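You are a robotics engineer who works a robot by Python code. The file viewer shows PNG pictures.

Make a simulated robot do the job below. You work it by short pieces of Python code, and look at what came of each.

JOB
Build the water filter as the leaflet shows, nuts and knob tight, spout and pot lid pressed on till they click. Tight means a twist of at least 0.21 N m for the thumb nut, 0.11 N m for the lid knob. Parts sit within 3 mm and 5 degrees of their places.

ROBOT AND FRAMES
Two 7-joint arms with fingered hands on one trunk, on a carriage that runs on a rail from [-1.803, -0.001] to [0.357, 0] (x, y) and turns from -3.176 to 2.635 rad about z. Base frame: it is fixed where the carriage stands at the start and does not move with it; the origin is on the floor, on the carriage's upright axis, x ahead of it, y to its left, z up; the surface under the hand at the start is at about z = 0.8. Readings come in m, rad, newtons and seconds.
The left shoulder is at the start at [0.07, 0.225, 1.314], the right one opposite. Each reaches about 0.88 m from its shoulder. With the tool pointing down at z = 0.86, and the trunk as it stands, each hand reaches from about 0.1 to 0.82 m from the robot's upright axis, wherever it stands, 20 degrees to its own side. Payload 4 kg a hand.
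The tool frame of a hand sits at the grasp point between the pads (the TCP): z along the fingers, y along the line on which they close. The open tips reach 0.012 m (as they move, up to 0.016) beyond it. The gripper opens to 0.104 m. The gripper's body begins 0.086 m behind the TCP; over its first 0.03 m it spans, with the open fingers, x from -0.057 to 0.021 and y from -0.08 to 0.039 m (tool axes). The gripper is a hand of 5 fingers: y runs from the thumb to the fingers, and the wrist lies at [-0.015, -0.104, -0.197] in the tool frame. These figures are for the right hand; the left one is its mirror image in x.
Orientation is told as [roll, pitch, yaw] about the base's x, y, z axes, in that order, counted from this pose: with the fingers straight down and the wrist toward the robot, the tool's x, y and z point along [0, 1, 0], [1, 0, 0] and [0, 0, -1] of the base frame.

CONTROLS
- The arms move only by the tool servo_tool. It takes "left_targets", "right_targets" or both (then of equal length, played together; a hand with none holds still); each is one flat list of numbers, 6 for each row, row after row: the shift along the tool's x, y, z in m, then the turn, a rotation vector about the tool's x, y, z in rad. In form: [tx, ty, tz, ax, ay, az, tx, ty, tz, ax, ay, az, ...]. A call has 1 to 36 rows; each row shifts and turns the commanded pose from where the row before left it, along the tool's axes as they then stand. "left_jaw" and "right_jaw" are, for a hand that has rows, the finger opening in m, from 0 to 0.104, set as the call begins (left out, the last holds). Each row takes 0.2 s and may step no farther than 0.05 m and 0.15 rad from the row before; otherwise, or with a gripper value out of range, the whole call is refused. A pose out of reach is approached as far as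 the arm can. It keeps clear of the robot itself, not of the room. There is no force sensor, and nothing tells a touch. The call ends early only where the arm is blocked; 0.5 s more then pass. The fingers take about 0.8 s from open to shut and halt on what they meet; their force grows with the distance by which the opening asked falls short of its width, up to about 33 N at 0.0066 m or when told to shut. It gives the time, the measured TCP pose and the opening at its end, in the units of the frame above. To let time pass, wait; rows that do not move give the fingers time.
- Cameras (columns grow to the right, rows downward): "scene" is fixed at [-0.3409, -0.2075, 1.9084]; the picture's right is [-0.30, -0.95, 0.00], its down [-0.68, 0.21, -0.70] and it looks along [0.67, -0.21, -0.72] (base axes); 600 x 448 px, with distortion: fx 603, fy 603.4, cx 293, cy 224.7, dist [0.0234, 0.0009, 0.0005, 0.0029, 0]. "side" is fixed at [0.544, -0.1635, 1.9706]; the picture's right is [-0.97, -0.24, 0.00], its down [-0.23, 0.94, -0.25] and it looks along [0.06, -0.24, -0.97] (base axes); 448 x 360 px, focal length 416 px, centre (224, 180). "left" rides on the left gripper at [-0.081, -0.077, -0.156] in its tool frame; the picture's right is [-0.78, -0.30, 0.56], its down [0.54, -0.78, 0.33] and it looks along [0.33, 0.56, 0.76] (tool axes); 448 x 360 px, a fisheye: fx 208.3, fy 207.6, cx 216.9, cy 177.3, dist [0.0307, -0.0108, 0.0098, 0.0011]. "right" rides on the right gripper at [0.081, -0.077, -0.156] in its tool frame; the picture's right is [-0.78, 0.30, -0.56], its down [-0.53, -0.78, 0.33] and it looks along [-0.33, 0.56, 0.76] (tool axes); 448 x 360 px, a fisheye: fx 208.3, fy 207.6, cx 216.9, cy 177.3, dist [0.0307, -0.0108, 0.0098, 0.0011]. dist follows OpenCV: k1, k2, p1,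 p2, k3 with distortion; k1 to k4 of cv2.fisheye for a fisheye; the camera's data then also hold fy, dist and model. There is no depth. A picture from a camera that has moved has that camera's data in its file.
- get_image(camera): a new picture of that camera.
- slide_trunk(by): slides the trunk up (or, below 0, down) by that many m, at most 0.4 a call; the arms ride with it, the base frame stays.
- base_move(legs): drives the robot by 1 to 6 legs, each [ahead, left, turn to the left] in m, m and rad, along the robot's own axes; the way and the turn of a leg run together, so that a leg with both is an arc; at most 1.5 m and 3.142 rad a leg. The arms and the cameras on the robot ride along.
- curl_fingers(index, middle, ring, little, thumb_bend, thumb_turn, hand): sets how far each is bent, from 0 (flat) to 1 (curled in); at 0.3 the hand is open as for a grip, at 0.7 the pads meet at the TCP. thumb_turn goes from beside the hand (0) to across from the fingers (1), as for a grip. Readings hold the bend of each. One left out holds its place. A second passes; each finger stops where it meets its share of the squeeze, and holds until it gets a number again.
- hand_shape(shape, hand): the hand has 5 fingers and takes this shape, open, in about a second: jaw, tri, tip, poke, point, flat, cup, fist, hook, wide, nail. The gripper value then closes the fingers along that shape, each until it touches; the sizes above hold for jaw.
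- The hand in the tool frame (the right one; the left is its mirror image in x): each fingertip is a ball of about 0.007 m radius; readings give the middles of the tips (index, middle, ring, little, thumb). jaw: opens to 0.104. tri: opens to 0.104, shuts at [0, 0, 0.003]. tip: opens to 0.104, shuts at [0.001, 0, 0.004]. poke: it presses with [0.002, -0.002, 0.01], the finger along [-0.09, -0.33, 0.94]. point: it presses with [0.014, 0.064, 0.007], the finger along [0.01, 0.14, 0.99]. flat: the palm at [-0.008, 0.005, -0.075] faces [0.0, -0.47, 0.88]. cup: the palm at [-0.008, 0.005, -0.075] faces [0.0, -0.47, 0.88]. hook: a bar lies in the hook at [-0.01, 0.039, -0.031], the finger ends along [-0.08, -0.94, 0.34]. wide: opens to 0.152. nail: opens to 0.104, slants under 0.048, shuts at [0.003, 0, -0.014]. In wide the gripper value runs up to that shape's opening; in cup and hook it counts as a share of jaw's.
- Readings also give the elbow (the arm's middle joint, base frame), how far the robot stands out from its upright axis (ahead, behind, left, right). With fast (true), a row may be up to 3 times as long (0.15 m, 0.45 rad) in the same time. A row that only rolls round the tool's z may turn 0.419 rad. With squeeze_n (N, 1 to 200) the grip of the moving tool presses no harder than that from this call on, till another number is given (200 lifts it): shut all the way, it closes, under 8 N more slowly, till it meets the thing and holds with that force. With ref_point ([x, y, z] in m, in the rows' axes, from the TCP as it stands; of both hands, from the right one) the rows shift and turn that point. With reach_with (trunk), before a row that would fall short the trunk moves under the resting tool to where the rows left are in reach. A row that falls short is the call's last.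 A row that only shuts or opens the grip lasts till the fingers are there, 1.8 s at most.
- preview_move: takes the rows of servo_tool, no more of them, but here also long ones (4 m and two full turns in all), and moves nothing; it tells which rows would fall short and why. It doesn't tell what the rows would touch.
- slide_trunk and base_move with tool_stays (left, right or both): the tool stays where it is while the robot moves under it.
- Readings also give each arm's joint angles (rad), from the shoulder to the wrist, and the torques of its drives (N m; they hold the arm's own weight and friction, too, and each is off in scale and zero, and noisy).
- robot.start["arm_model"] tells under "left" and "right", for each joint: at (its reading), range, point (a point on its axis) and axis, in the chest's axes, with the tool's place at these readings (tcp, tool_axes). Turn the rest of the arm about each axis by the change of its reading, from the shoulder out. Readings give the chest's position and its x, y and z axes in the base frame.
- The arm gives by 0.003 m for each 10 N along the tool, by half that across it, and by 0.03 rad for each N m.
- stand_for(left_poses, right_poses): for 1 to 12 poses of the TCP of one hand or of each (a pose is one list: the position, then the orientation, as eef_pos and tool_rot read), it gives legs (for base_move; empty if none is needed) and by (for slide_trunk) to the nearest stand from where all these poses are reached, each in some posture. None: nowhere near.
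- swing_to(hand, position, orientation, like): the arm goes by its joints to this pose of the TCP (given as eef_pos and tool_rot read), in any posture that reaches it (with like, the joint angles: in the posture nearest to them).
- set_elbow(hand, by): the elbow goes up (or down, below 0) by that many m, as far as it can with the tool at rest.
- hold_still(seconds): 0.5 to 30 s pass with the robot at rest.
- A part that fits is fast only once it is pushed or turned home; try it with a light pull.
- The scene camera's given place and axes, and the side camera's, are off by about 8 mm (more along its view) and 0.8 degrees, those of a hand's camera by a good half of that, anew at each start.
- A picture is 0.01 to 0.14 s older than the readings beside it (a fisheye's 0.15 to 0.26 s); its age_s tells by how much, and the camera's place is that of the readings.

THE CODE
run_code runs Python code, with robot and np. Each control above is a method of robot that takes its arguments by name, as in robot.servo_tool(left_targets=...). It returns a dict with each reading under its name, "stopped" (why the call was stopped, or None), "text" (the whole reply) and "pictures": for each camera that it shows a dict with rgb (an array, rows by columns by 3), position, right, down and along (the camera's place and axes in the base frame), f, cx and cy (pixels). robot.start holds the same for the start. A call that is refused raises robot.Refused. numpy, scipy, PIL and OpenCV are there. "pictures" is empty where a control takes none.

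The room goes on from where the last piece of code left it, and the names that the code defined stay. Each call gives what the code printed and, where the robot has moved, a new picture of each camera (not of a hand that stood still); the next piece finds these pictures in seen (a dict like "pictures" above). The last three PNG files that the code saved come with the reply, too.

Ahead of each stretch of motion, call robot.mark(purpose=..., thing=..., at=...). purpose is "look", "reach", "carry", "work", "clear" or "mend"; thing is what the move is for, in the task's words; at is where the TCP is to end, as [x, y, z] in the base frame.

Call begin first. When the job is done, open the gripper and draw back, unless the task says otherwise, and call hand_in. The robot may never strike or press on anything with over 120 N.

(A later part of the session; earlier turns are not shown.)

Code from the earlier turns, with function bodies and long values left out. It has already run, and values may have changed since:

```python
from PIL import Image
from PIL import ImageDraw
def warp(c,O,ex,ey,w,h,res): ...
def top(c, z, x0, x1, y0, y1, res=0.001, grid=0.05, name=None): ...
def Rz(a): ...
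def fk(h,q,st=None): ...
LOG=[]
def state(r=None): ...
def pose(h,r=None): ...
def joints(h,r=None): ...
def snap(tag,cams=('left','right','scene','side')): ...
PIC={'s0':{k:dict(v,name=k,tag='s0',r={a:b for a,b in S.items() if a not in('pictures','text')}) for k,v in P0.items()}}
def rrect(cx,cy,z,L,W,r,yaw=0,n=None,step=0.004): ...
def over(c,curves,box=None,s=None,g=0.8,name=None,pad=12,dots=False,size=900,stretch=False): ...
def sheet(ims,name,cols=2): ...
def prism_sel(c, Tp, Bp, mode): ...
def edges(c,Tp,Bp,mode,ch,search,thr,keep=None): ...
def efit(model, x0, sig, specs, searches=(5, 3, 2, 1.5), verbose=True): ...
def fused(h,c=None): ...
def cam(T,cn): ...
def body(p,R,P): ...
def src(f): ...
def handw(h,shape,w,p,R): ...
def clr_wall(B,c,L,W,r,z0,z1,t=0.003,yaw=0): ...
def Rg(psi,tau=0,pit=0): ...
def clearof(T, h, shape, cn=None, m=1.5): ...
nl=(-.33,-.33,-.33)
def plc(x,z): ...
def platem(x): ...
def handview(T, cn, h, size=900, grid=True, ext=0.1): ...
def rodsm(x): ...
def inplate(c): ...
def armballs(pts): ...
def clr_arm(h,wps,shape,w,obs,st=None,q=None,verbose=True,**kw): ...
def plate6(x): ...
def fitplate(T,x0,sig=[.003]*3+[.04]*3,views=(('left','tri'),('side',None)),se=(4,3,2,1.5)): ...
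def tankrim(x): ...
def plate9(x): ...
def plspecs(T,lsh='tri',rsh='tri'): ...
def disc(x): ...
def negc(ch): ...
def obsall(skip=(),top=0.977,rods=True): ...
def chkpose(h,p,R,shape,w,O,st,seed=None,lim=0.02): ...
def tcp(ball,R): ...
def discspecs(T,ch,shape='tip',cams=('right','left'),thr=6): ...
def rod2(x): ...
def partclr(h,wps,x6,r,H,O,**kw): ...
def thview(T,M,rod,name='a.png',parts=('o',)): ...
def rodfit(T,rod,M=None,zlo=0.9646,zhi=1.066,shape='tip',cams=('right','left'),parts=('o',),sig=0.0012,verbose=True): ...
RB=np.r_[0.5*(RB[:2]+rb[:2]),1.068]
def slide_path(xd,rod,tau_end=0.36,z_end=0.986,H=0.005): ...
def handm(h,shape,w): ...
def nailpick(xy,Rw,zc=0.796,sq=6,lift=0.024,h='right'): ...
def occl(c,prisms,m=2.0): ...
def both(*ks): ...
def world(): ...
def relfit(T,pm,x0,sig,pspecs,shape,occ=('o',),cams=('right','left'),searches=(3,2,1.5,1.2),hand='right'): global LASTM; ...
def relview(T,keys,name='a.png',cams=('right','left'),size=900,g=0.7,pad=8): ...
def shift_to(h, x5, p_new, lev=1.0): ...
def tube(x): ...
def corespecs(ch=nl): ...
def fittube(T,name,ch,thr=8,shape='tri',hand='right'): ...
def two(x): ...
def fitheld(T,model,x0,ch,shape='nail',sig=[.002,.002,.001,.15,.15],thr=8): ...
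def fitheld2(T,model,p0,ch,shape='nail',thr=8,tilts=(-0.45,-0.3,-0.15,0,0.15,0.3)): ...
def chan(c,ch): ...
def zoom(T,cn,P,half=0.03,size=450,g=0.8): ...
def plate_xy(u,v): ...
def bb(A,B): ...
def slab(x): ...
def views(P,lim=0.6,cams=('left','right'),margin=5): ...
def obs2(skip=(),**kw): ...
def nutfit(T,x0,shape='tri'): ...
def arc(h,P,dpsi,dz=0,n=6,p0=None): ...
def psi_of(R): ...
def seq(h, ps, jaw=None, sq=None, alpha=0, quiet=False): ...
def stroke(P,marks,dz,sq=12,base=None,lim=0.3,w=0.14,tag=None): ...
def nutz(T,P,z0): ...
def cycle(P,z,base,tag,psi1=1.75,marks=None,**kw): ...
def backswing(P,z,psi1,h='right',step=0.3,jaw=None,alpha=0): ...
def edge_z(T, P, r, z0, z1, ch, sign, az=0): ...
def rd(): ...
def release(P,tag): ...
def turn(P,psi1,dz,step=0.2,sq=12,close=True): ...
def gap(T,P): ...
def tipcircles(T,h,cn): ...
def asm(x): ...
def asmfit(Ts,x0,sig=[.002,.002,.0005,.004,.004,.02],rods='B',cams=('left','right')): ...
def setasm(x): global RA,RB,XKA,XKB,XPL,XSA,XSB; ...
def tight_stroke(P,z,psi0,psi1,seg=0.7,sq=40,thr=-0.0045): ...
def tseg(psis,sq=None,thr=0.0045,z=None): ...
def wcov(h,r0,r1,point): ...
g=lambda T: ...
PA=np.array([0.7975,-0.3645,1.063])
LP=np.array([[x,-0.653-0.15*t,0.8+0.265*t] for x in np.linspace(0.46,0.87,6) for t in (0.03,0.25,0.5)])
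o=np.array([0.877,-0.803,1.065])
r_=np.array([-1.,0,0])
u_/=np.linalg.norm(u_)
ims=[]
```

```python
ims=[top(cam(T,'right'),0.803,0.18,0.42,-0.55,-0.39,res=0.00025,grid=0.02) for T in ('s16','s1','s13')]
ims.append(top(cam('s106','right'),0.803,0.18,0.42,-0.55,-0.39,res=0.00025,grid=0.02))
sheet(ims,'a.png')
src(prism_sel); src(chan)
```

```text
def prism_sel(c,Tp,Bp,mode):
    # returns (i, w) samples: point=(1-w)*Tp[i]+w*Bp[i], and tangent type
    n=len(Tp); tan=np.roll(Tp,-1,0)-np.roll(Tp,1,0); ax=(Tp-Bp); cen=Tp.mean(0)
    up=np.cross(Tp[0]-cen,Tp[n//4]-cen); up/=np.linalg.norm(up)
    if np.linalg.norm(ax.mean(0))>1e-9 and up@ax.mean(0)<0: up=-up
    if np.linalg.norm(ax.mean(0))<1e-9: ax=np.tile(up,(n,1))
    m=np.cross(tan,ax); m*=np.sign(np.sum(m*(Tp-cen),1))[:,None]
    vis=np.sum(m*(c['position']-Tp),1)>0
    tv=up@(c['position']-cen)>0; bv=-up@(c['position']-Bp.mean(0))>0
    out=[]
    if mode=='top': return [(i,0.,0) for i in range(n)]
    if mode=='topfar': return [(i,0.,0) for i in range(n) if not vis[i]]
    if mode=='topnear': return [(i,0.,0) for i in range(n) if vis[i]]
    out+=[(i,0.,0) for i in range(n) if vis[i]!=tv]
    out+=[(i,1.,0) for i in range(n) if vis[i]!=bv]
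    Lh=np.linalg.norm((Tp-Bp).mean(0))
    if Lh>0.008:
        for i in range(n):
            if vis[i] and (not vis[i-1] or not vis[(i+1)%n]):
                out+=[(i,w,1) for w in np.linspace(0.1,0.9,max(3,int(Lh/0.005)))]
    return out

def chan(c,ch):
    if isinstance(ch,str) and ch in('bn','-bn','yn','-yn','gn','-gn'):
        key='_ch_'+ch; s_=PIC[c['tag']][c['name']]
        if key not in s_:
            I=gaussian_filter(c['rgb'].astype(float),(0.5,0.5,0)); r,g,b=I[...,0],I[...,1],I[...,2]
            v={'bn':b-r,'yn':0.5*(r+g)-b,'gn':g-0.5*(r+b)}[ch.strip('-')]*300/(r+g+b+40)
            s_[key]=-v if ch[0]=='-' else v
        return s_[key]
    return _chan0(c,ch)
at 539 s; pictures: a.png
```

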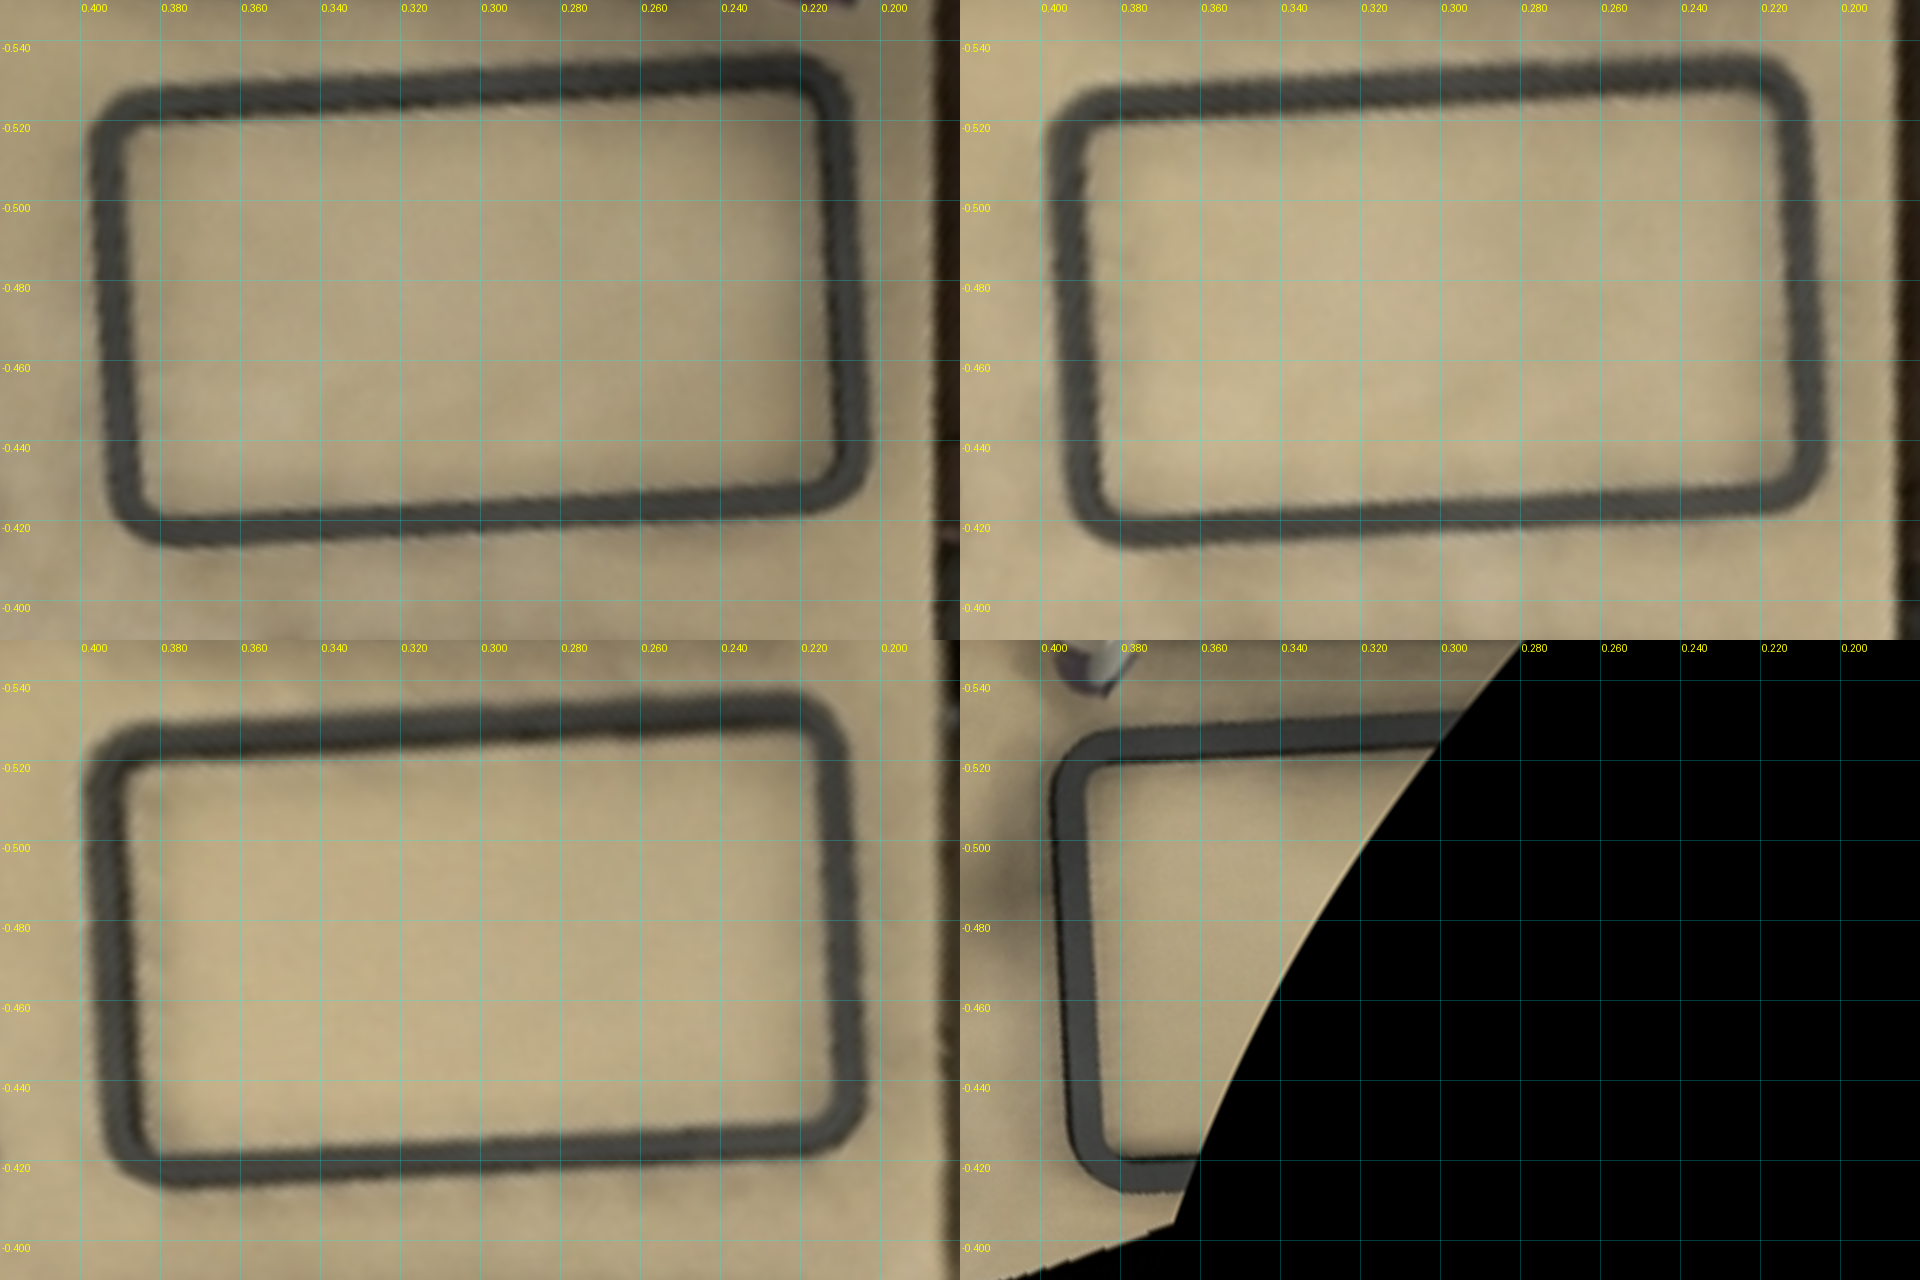

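```python
def gas9(x): # cx,cy,yaw,L,W,r,b,ztop,zbot
    R=Rz(x[2]); o=np.array([x[0],x[1],0]); L,W,r,b,zt,zb=x[3:9]; f=lambda z,k:body(o,R,rrect(0,0,z,L-2*k,W-2*k,max(r-k,0.002)))
    return {'o':(f(zt,0),f(zb,0)),'i':(f(zt,b),f(zb,b)),'ib':(f(zb,b),f(zb-0.001,b))}
sp=[]
for T in ('s16','s1','s13','s106','s107','s77'):
    c=cam(T,'right'); kh=clearof(T,'right',c['r']['right_shape'],m=4)
    sp+=[(c,'o','sil',nl,15,kh),(c,'i','topnear','lum',15,kh),(c,'ib','topfar','lum',15,kh)]
XG9=efit(gas9,[0.301,-0.475,0.055,0.19,0.114,0.017,0.008,0.8035,0.8005],[.005,.005,.03,.005,.005,.005,.002,.002,.001],sp)
M=gas9(XG9)
sheet([over(cam(T,'right'),[M['o'][0],M['i'][0],M['ib'][0]],size=900) for T in ('s106','s77','s16','s13')],'a.png')
```

```text
x [ 0.3004 -0.4744  0.053   0.1902  0.1151  0.0168  0.0082  0.8056  0.8014] 
sd [0.0001 0.0001 0.0009 0.0002 0.0002 0.0003 0.0001 0.0003 0.0003] 
 [('s16', 'right', 'o', 120, 0.09), ('s16', 'right', 'i', 33, 0.06), ('s16', 'right', 'ib', 87, 0.05), ('s1', 'right', 'o', 120, 0.06), ('s1', 'right', 'i', 34, 0.07), ('s1', 'right', 'ib', 86, 0.06), ('s13', 'right', 'o', 120, 0.07), ('s13', 'right', 'i', 58, 0.08), ('s13', 'right', 'ib', 62, 0.06), ('s106', 'right', 'o', 46, 0.2), ('s106', 'right', 'i', 24, 0.17), ('s106', 'right', 'ib', 23, 0.38), ('s107', 'right', 'o', 47, 0.1), ('s107', 'right', 'i', 25, 0.07), ('s107', 'right', 'ib', 22, 0.07), ('s77', 'right', 'o', 60, 0.25), ('s77', 'right', 'i', 39, 0.14), ('s77', 'right', 'ib', 21, 0.32)]
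at 539 s; pictures: a.png
```

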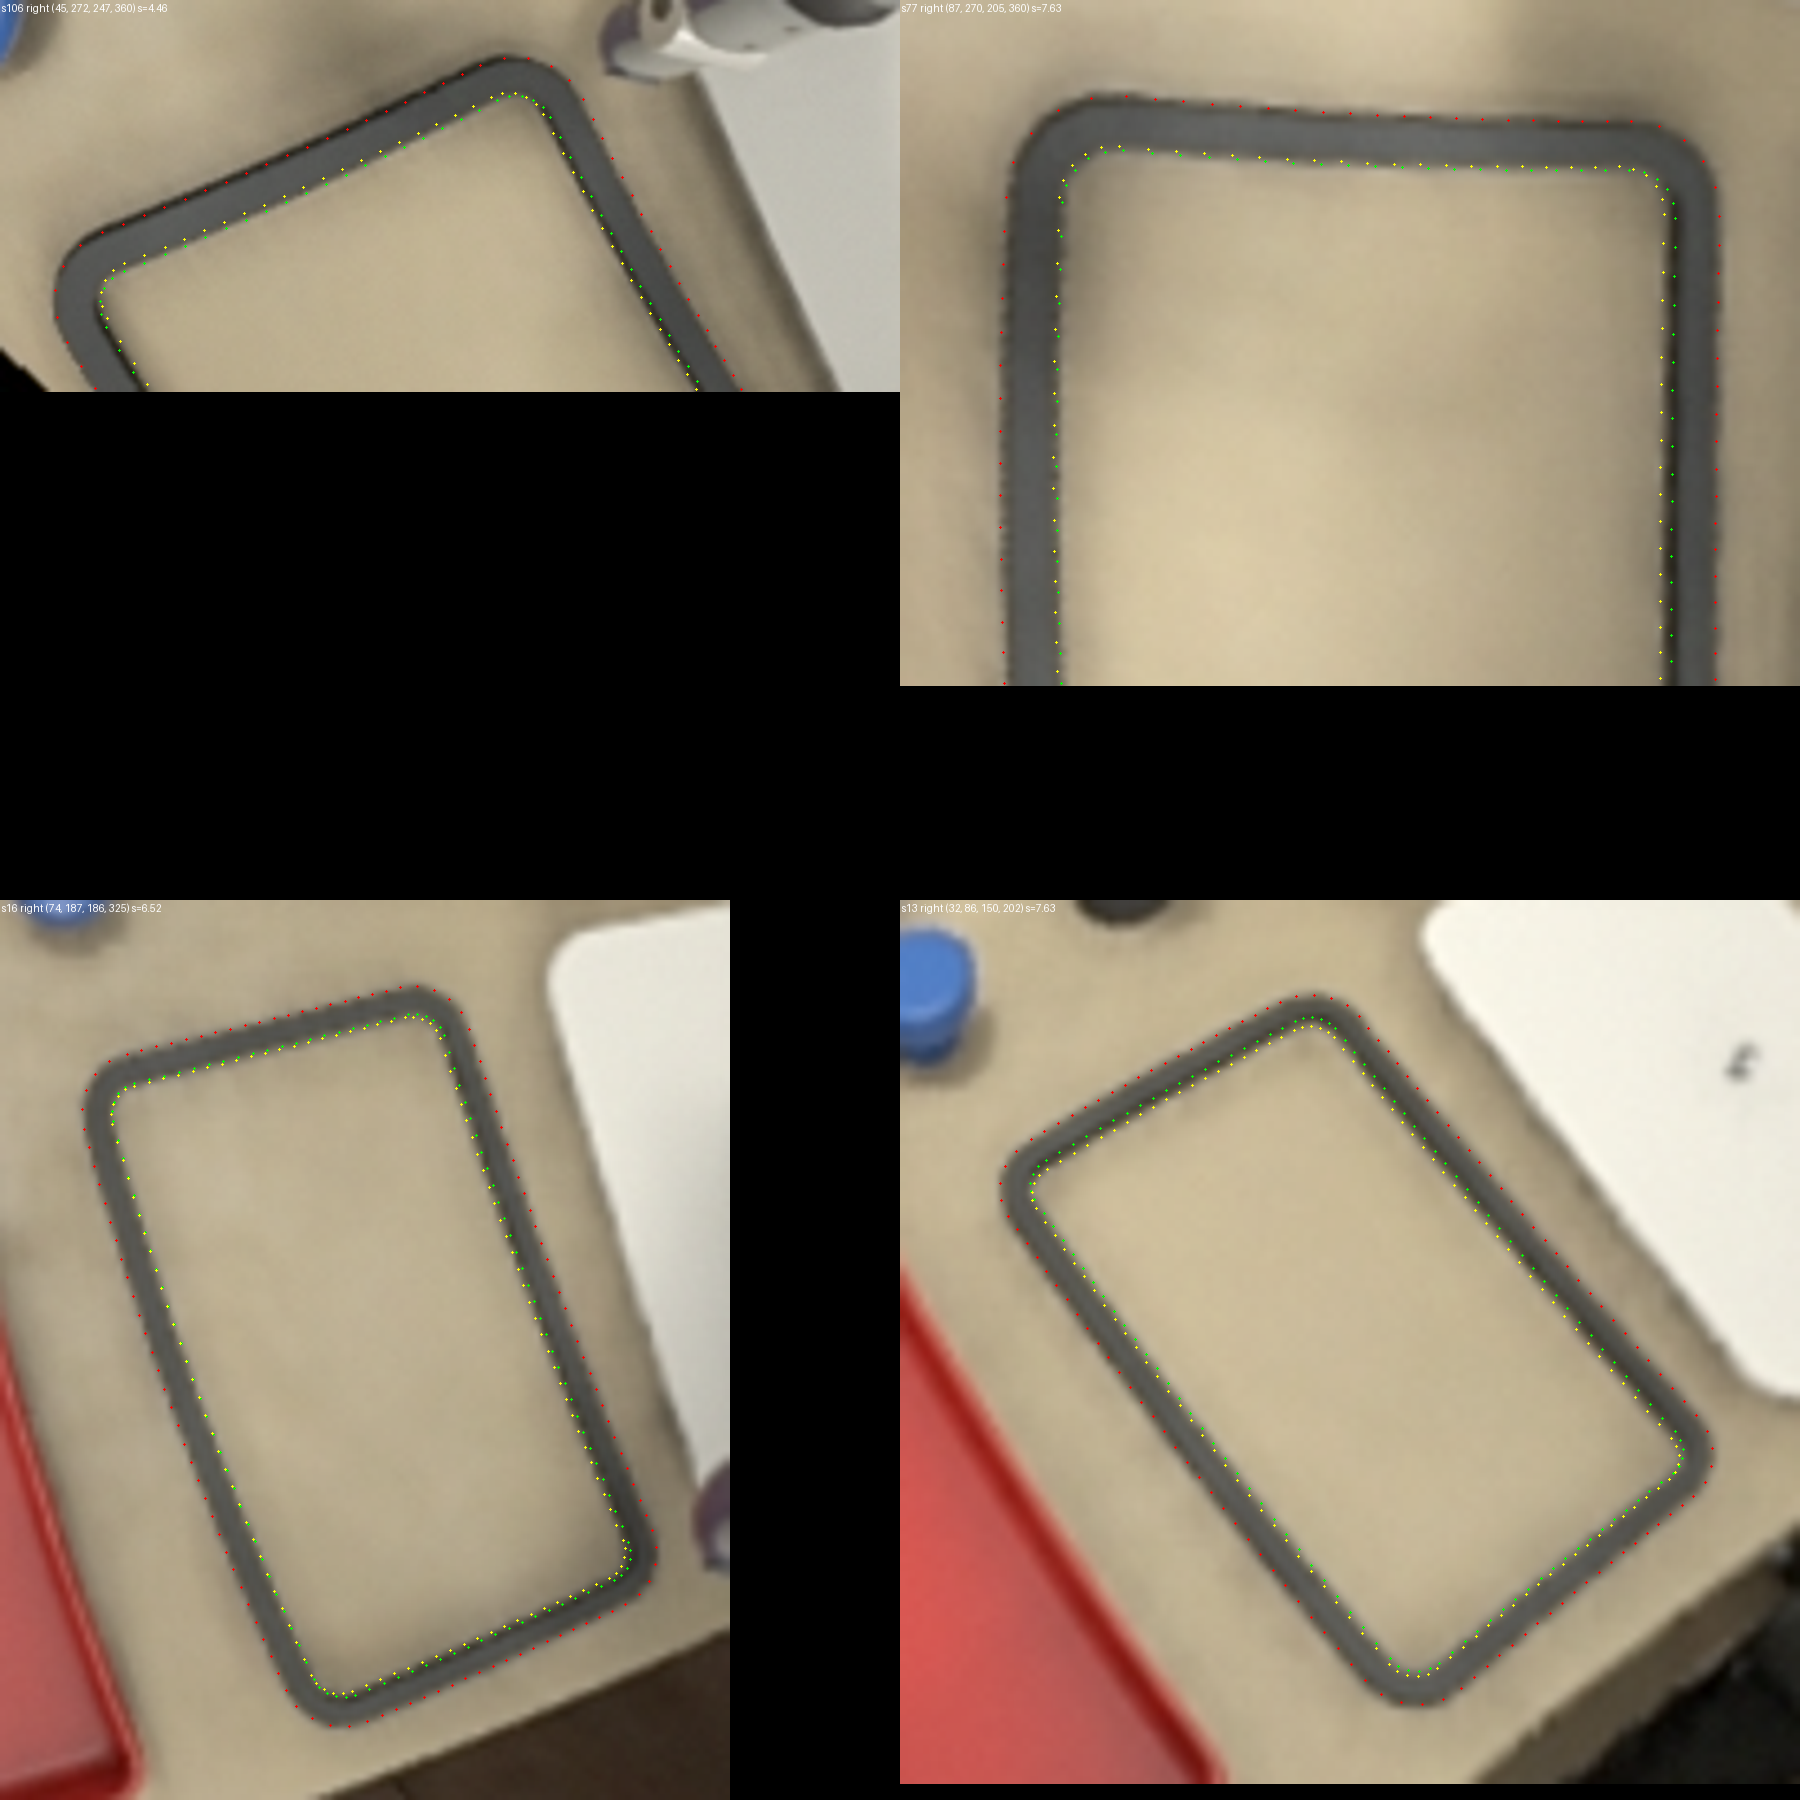

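```python
print([(T,cn,PIC[T][cn]['r']['right_gripper_width']) for T in PIC if T!='tool' for cn in ('left',) if cn in PIC[T] and PIC[T][cn]['r'].get('right_shape')=='nail'])
ims=[top(cam(T,'right'),0.813,0.18,0.42,-0.70,-0.53,res=0.00025,grid=0.02) for T in ('s1','s13','s106','s16')]
sheet(ims,'a.png')
sheet([zoom(T,'right',(0.3045,-0.612,0.815),half=0.12,size=900) for T in ('s13','s1')]+[zoom(T,'left',(0.3045,-0.612,0.815),half=0.12,size=900) for T in ('s110','s150')],'b.png')
```

```text
[('s59', 'left', 0.0621), ('s60', 'left', 0.0533), ('s61', 'left', 0.0491), ('s62', 'left', 0.0459), ('s63', 'left', 0.0454), ('s64', 'left', 0.0454), ('s65', 'left', 0.0453), ('s66', 'left', 0.0544), ('s67', 'left', 0.0465), ('s68', 'left', 0.0461), ('s69', 'left', 0.0461), ('s94', 'left', 0.0914), ('s97', 'left', 0.0507), ('s98', 'left', 0.051), ('s99', 'left', 0.0509), ('s100', 'left', 0.0504), ('s101', 'left', 0.0623), ('s103', 'left', 0.0505), ('s104', 'left', 0.0505), ('s105', 'left', 0.0505)]
at 539 s; pictures: a.png, b.png
```

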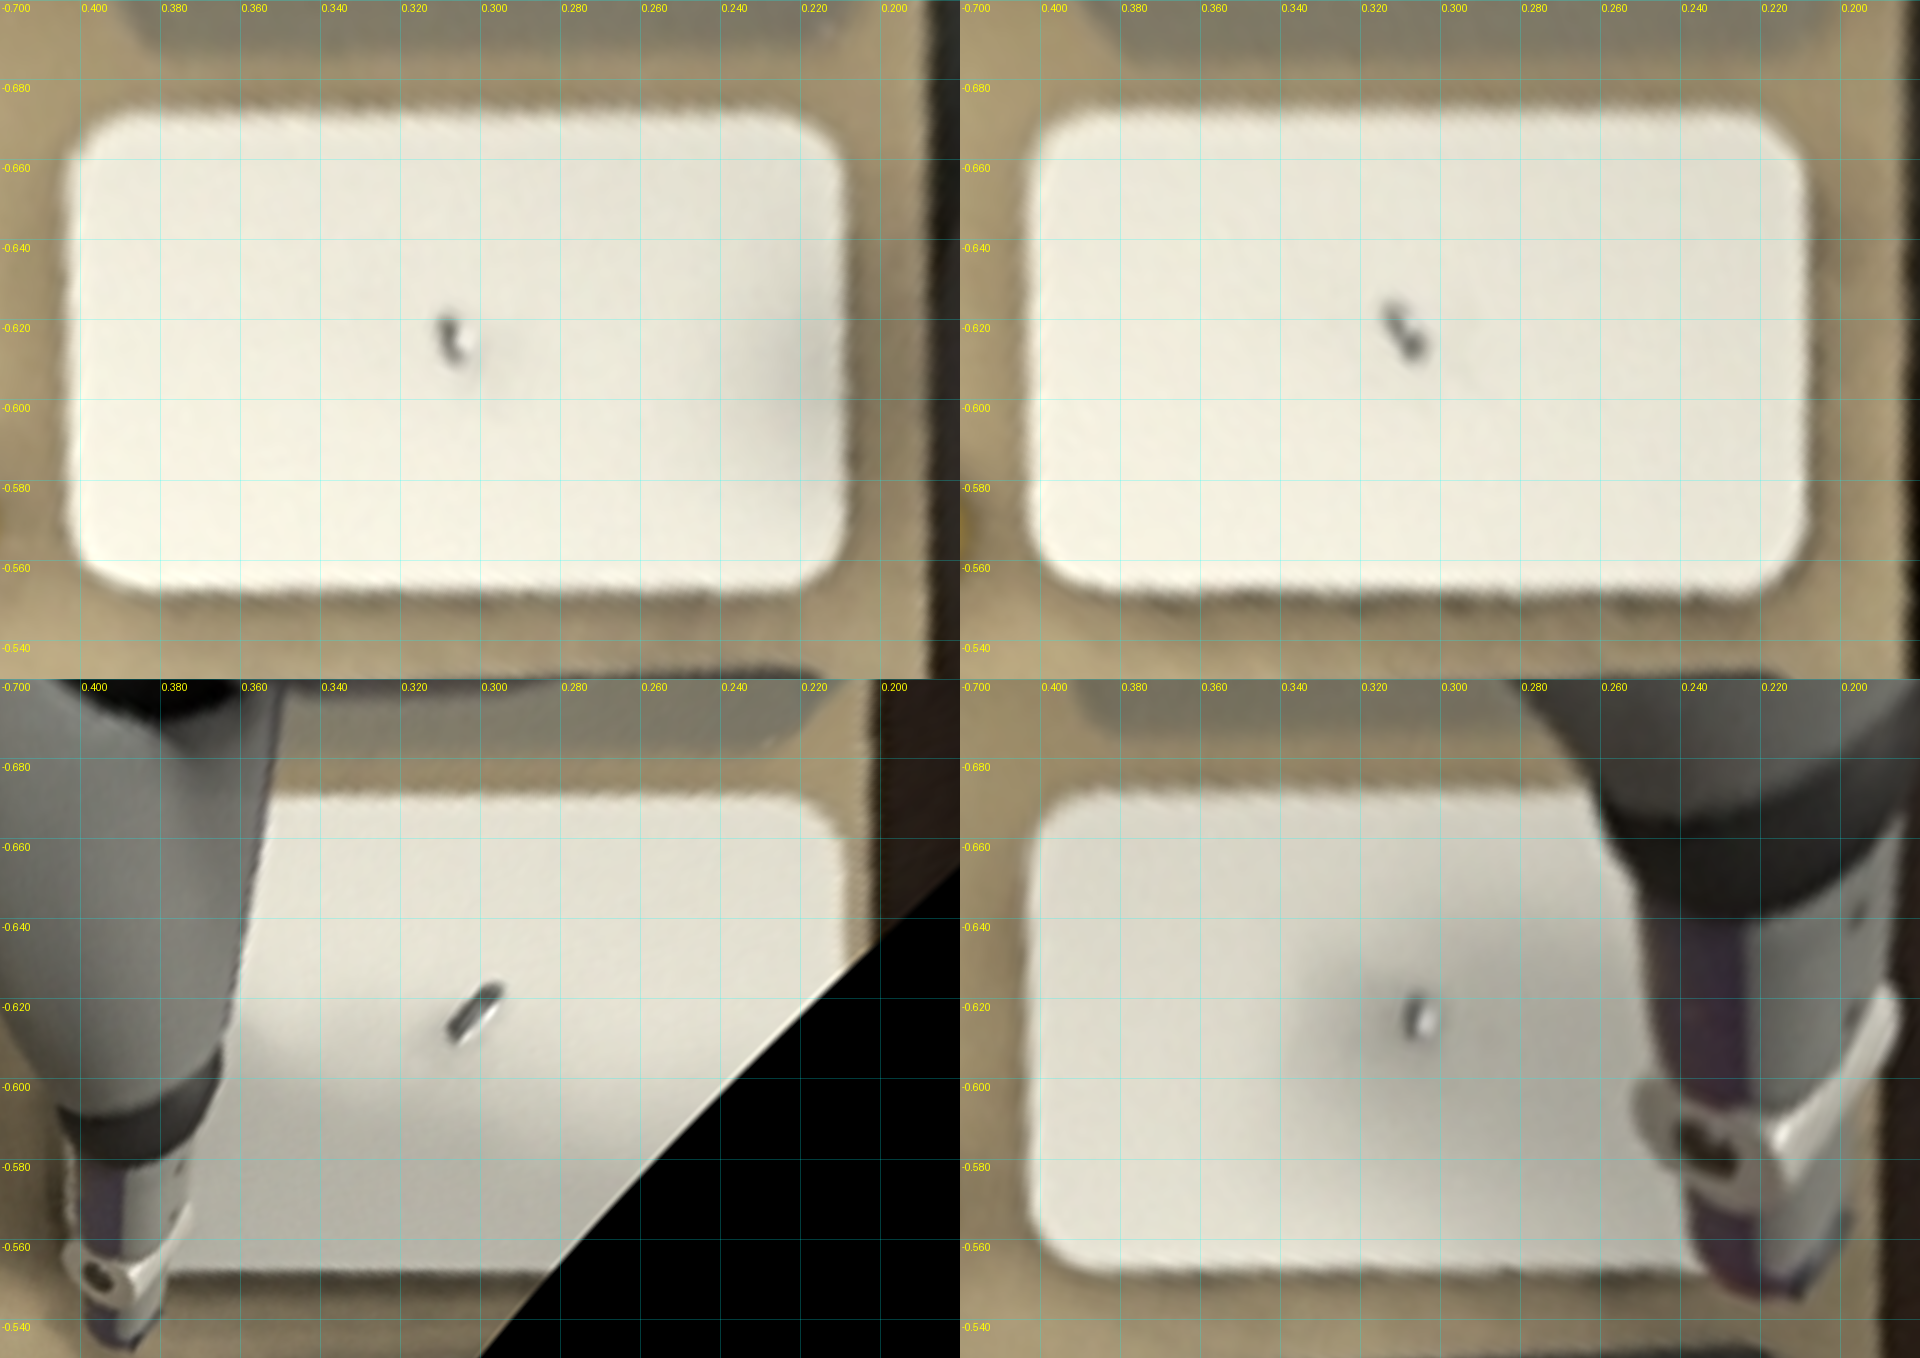

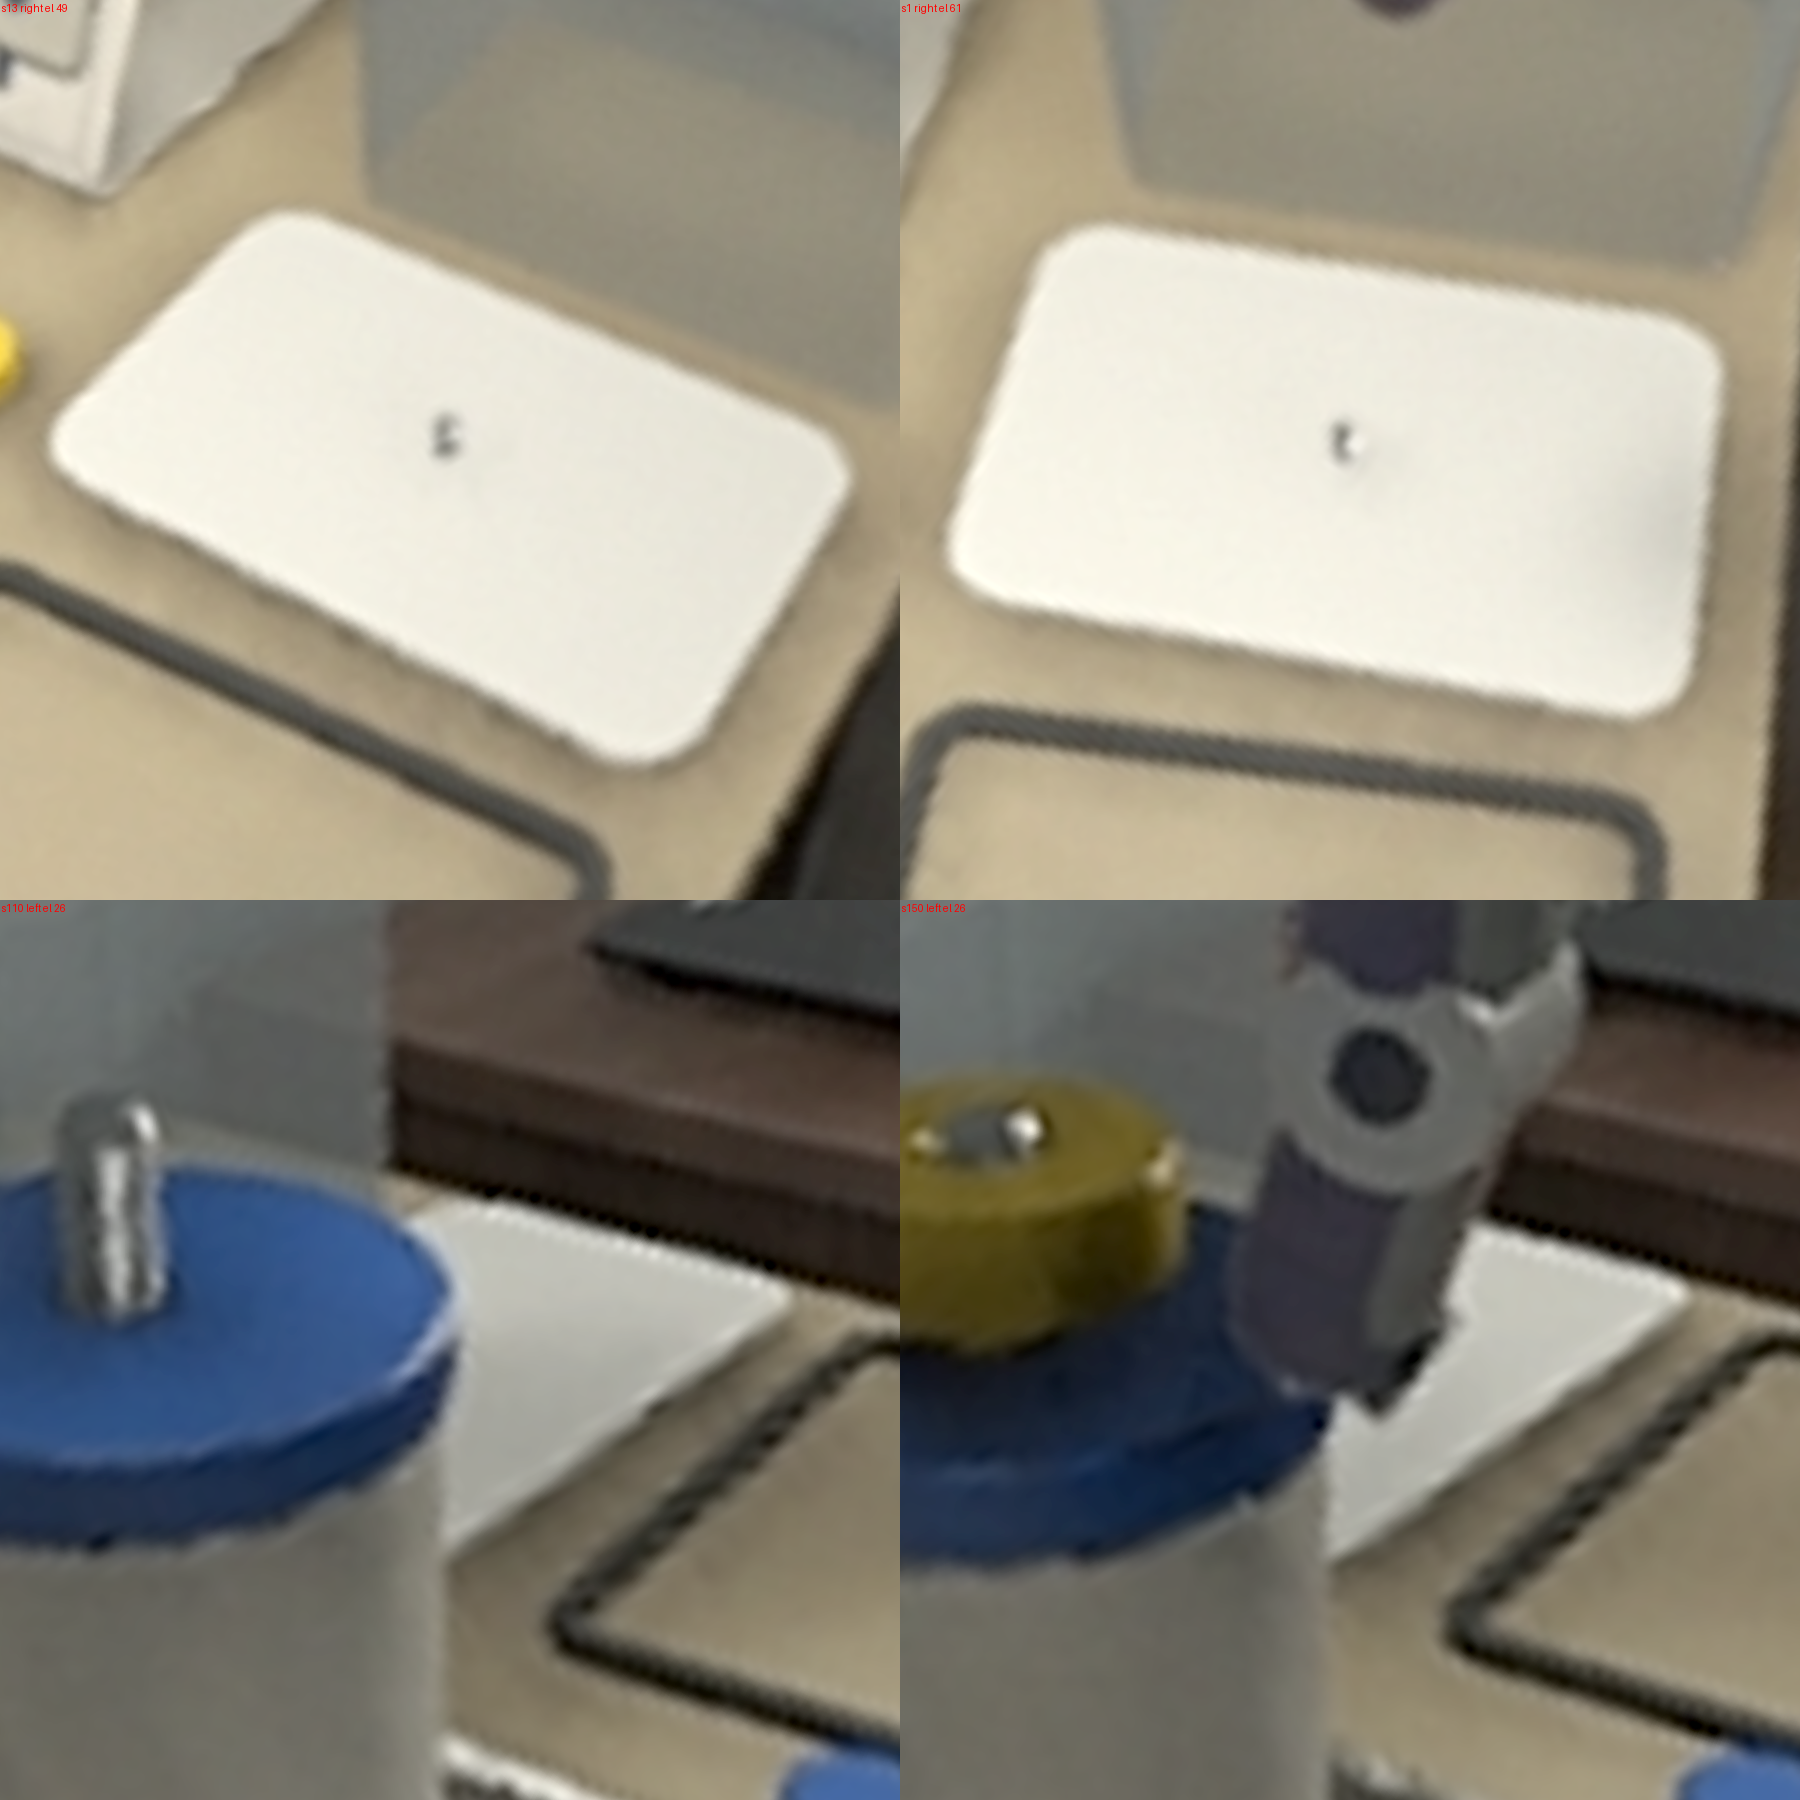

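```python
def toolview(T,cn,h='right',x=0.0,y0=-0.08,y1=0.08,z0=-0.1,z1=0.02,res=0.0002):
    c=cam(T,cn); p,R=fused(h,PIC[T][h]) if h in PIC[T] else pose(h,c['r'])
    im=Image.fromarray((255*(warp(c,p+R@[x,y0,z0],R[:,1],R[:,2],int((y1-y0)/res),int((z1-z0)/res),res)/255.)**0.75).astype(np.uint8)); d=ImageDraw.Draw(im,'RGBA')
    for y in np.arange(np.ceil(y0/0.01)*0.01,y1,0.01): u=(y-y0)/res; d.line([u,0,u,im.height],fill=(0,255,255,50)); d.text((u+2,2),'%.0f'%(1000*y),fill=(255,0,0,255))
    for z in np.arange(np.ceil(z0/0.01)*0.01,z1,0.01): v=(z-z0)/res; d.line([0,v,im.width,v],fill=(0,255,255,50)); d.text((2,v+2),'%.0f'%(1000*z),fill=(255,0,0,255))
    e=(c['position']-p)@R; d.text((100,20),'%s %s cam %s w %.3f'%(T,cn,np.round(e,2),c['r'][h+'_gripper_width']),fill=(255,0,0,255))
    return im
sheet([toolview(T,cn) for T,cn in (('s63','left'),('s68','left'),('s98','left'),('s104','left'),('s63','right'),('s148','left'))],'a.png')
for T in ('s59','s60','s61','s63','s68'): r=PIC[T]['left']['r']; print(T,r['right_gripper_width'],r['right_fingertips'],r['right_bend'],r['right_eef_pos'])
```

```text
s59 0.0621 [[-0.0003, 0.0382, -0.0031], [-0.0091, -0.0042, -0.0476], [-0.0248, -0.0073, -0.0556], [-0.036, -0.0096, -0.0622], [0.0017, -0.0389, -0.0045]] [0.49, 0.93, 0.95, 0.96, 0.39, 1.0] [0.6014, -0.3194, 0.8215]
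s60 0.0533 [[0.0007, 0.034, -0.0102], [-0.0091, -0.0042, -0.0476], [-0.0248, -0.0077, -0.055], [-0.0358, -0.0082, -0.0619], [-0.0002, -0.0345, -0.0112]] [0.55, 0.93, 0.95, 0.96, 0.38, 1.0] [0.5976, -0.3201, 0.8032]
s61 0.0491 [[0.0007, 0.031, -0.0127], [-0.0094, -0.004, -0.0541], [-0.0249, -0.0066, -0.0599], [-0.0354, -0.0075, -0.0656], [0.0004, -0.0316, -0.0141]] [0.6, 0.97, 0.99, 1.0, 0.39, 1.0] [0.5977, -0.3197, 0.7988]
s63 0.0454 [[0.0013, 0.0307, -0.0142], [-0.0086, -0.0034, -0.0576], [-0.0255, -0.0057, -0.0654], [-0.0365, -0.0048, -0.0702], [0.0007, -0.0298, -0.0142]] [0.6, 1.0, 1.0, 1.0, 0.4, 1.0] [0.7945, -0.3659, 1.0726]
s68 0.0461 [[0.0011, 0.0307, -0.0132], [-0.0093, -0.0021, -0.0576], [-0.0245, -0.0036, -0.0652], [-0.0374, -0.0052, -0.0696], [0.0004, -0.0311, -0.0145]] [0.61, 1.0, 1.0, 1.0, 0.4, 1.0] [0.708, -0.3668, 1.0701]
at 539 s; pictures: a.png
```

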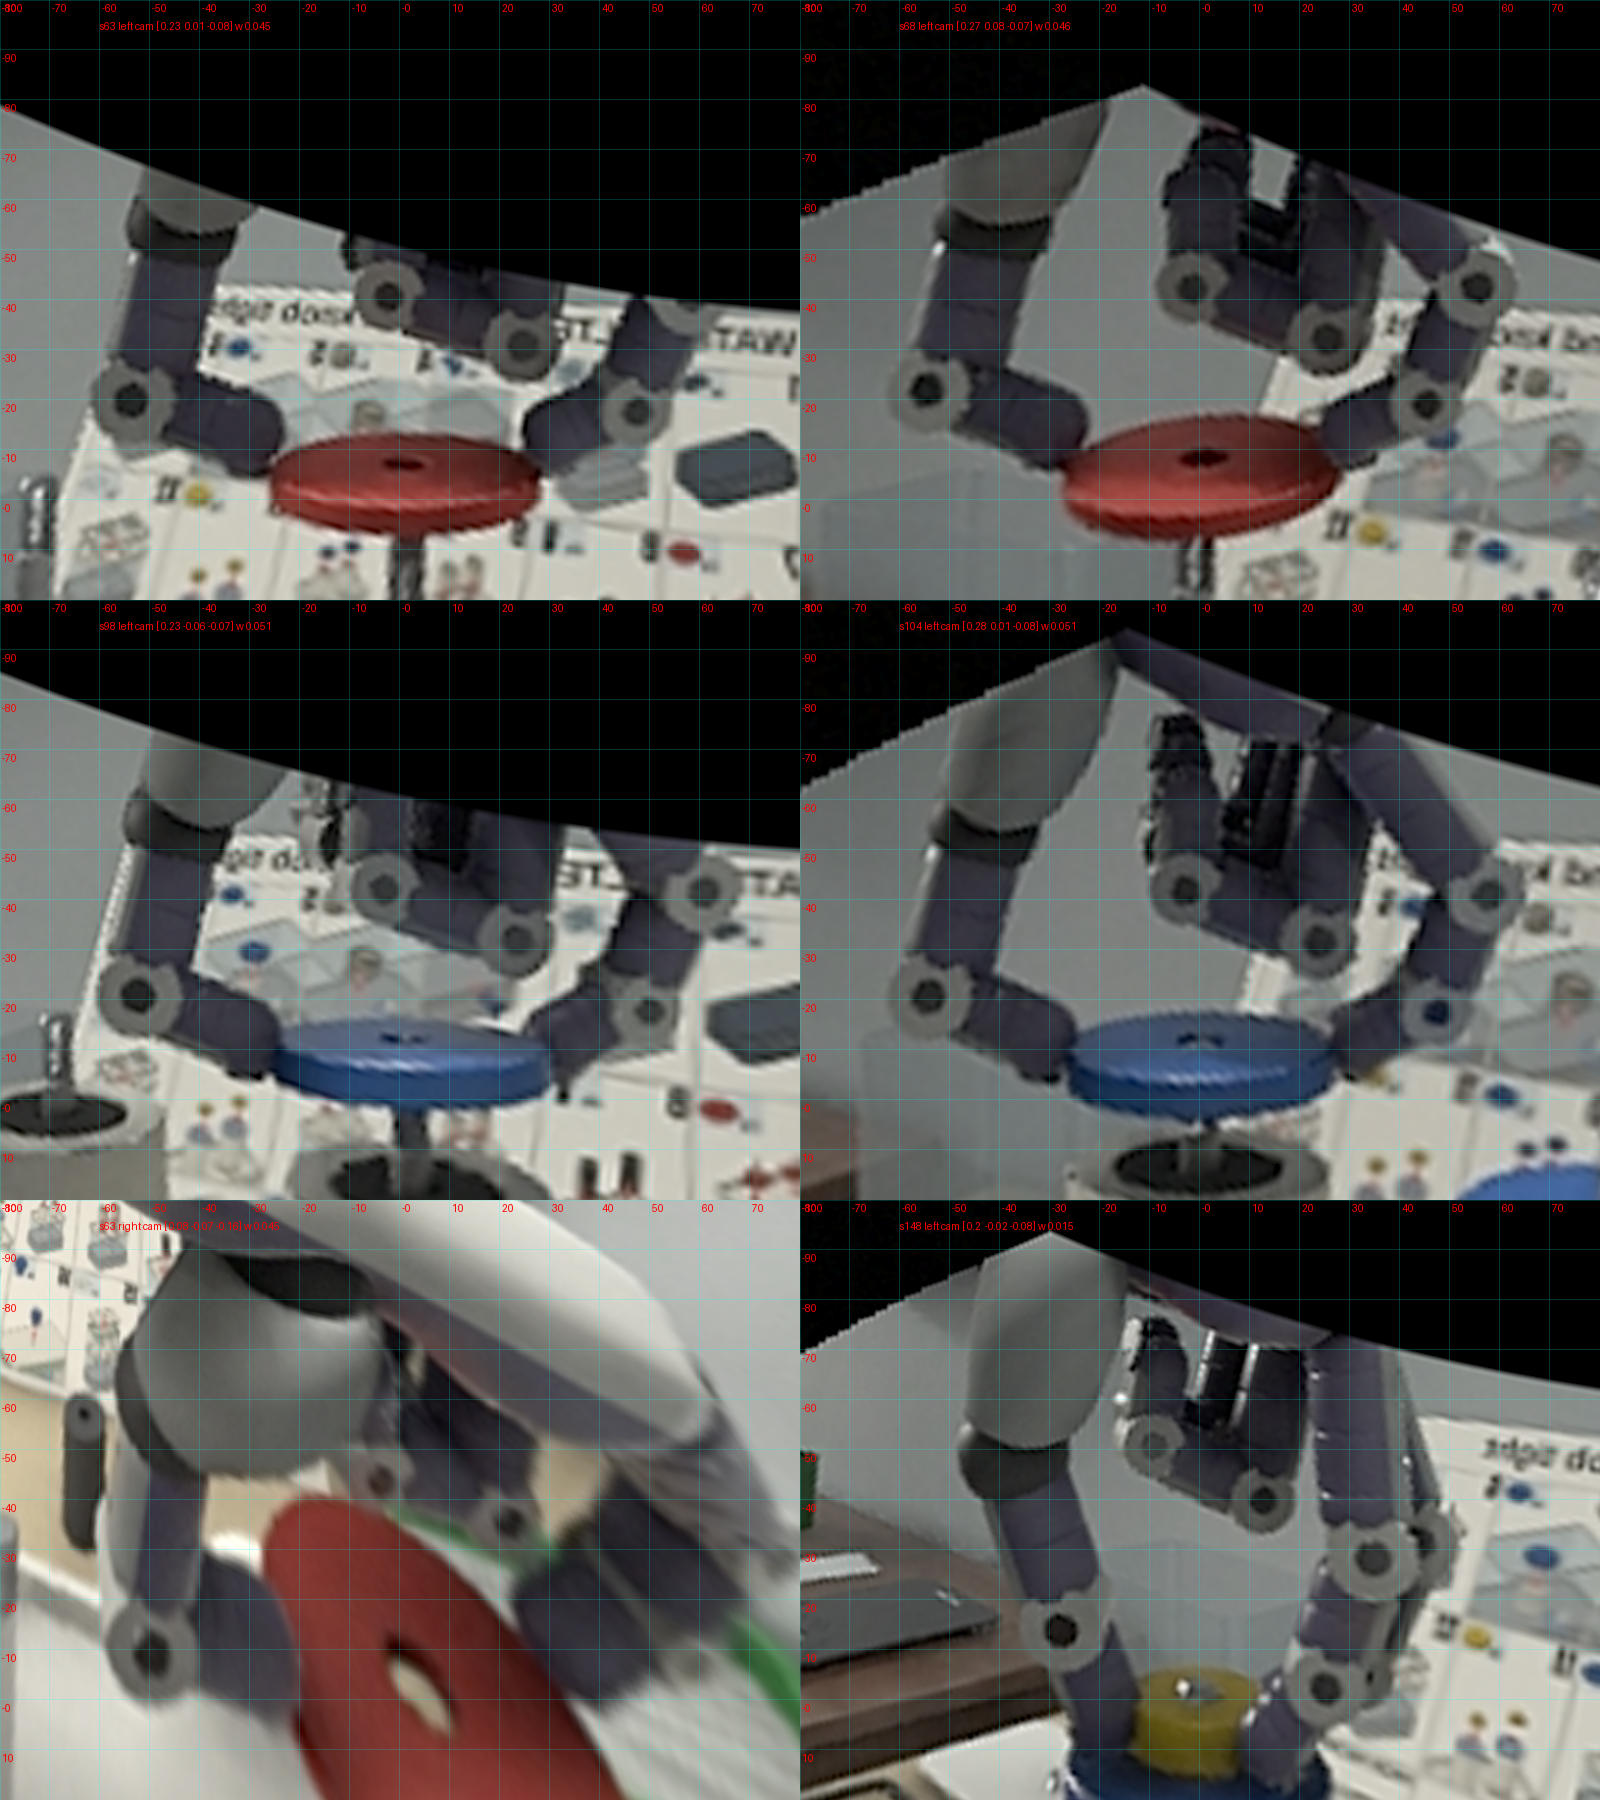

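```python
def lid8(x): # cx,cy,yaw,L,W,r,ztop,zbot
    return slab(x)
sp=[]
for T in ('s1','s13','s106','s107','s16'):
    c=cam(T,'right'); kh=clearof(T,'right',c['r']['right_shape'],m=5)
    sp+=[(c,'o','sil','lum',12,kh)]
XL8=efit(lid8,[0.3055,-0.612,0,0.195,0.12,0.02,0.813,0.81],[.005,.005,.03,.005,.005,.005,.004,.004],sp)
UT=[0.303,-0.752,0,0.19,0.115,0.016,0.93,0.801]
M=slab(UT)
sheet([over(cam(T,cn),[M['o'][0],M['o'][1]],size=900,stretch=True,pad=20) for T,cn in (('s13','right'),('s129','right'),('s60','right'),('s150','scene'))],'a.png')
```

```text
x [ 0.3059 -0.6123 -0.0009  0.1938  0.1184  0.0191  0.8134  0.8116] 
sd [0.0001 0.0003 0.0021 0.0004 0.0006 0.0007 0.0004 0.0009] 
 [('s1', 'right', 'o', 120, 0.05), ('s13', 'right', 'o', 120, 0.09), ('s106', 'right', 'o', 26, 0.29), ('s107', 'right', 'o', 32, 0.11), ('s16', 'right', 'o', 80, 0.06)]
Traceback (most recent call last):
  File "code17", line 45, in cam
    def cam(T,cn): return camv(T,cn,[pv(k) for k in ckeys(T,cn)])
                          ~~~~^^^^^^^^^^^^^^^^^^^^^^^^^^^^^^^^^^^
  File "code17", line 44, in camv
    a=np.asarray(a); return cor(basecam(T,cn),{cn:a[:6]+(a[6:] if len(a)>6 else 0)})
                                ~~~~~~~^^^^^^
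  File "code27", line 14, in basecam
    def basecam(T,cn): return TOOLC[cn] if T=='tool' else _bc(T,cn)
                                                          ~~~^^^^^^
  File "code17", line 36, in basecam
    c=PIC[T][cn]
      ~~~~~~^^^^
KeyError: 'scene'
at 539 s; pictures: none, as the robot has not moved
```

```python
snap('s150',('scene','side'))
sheet([over(cam(T,cn),[M['o'][0],M['o'][1]],size=900,stretch=True,pad=20) for T,cn in (('s13','right'),('s129','right'),('s60','right'),('s150','scene'))],'a.png')
sheet([over(cam(T,cn),[M['o'][0][:1],M['o'][0][36:37],M['o'][0][60:61],M['o'][0][96:97],M['o'][1][:1],M['o'][1][36:37],M['o'][1][60:61],M['o'][1][96:97]],size=900,stretch=True,pad=20) for T,cn in (('s13','right'),('s129','right'),('s60','right'),('s150','scene'))],'b.png')
```

```text
at 539 s; pictures: a.png, b.png
```

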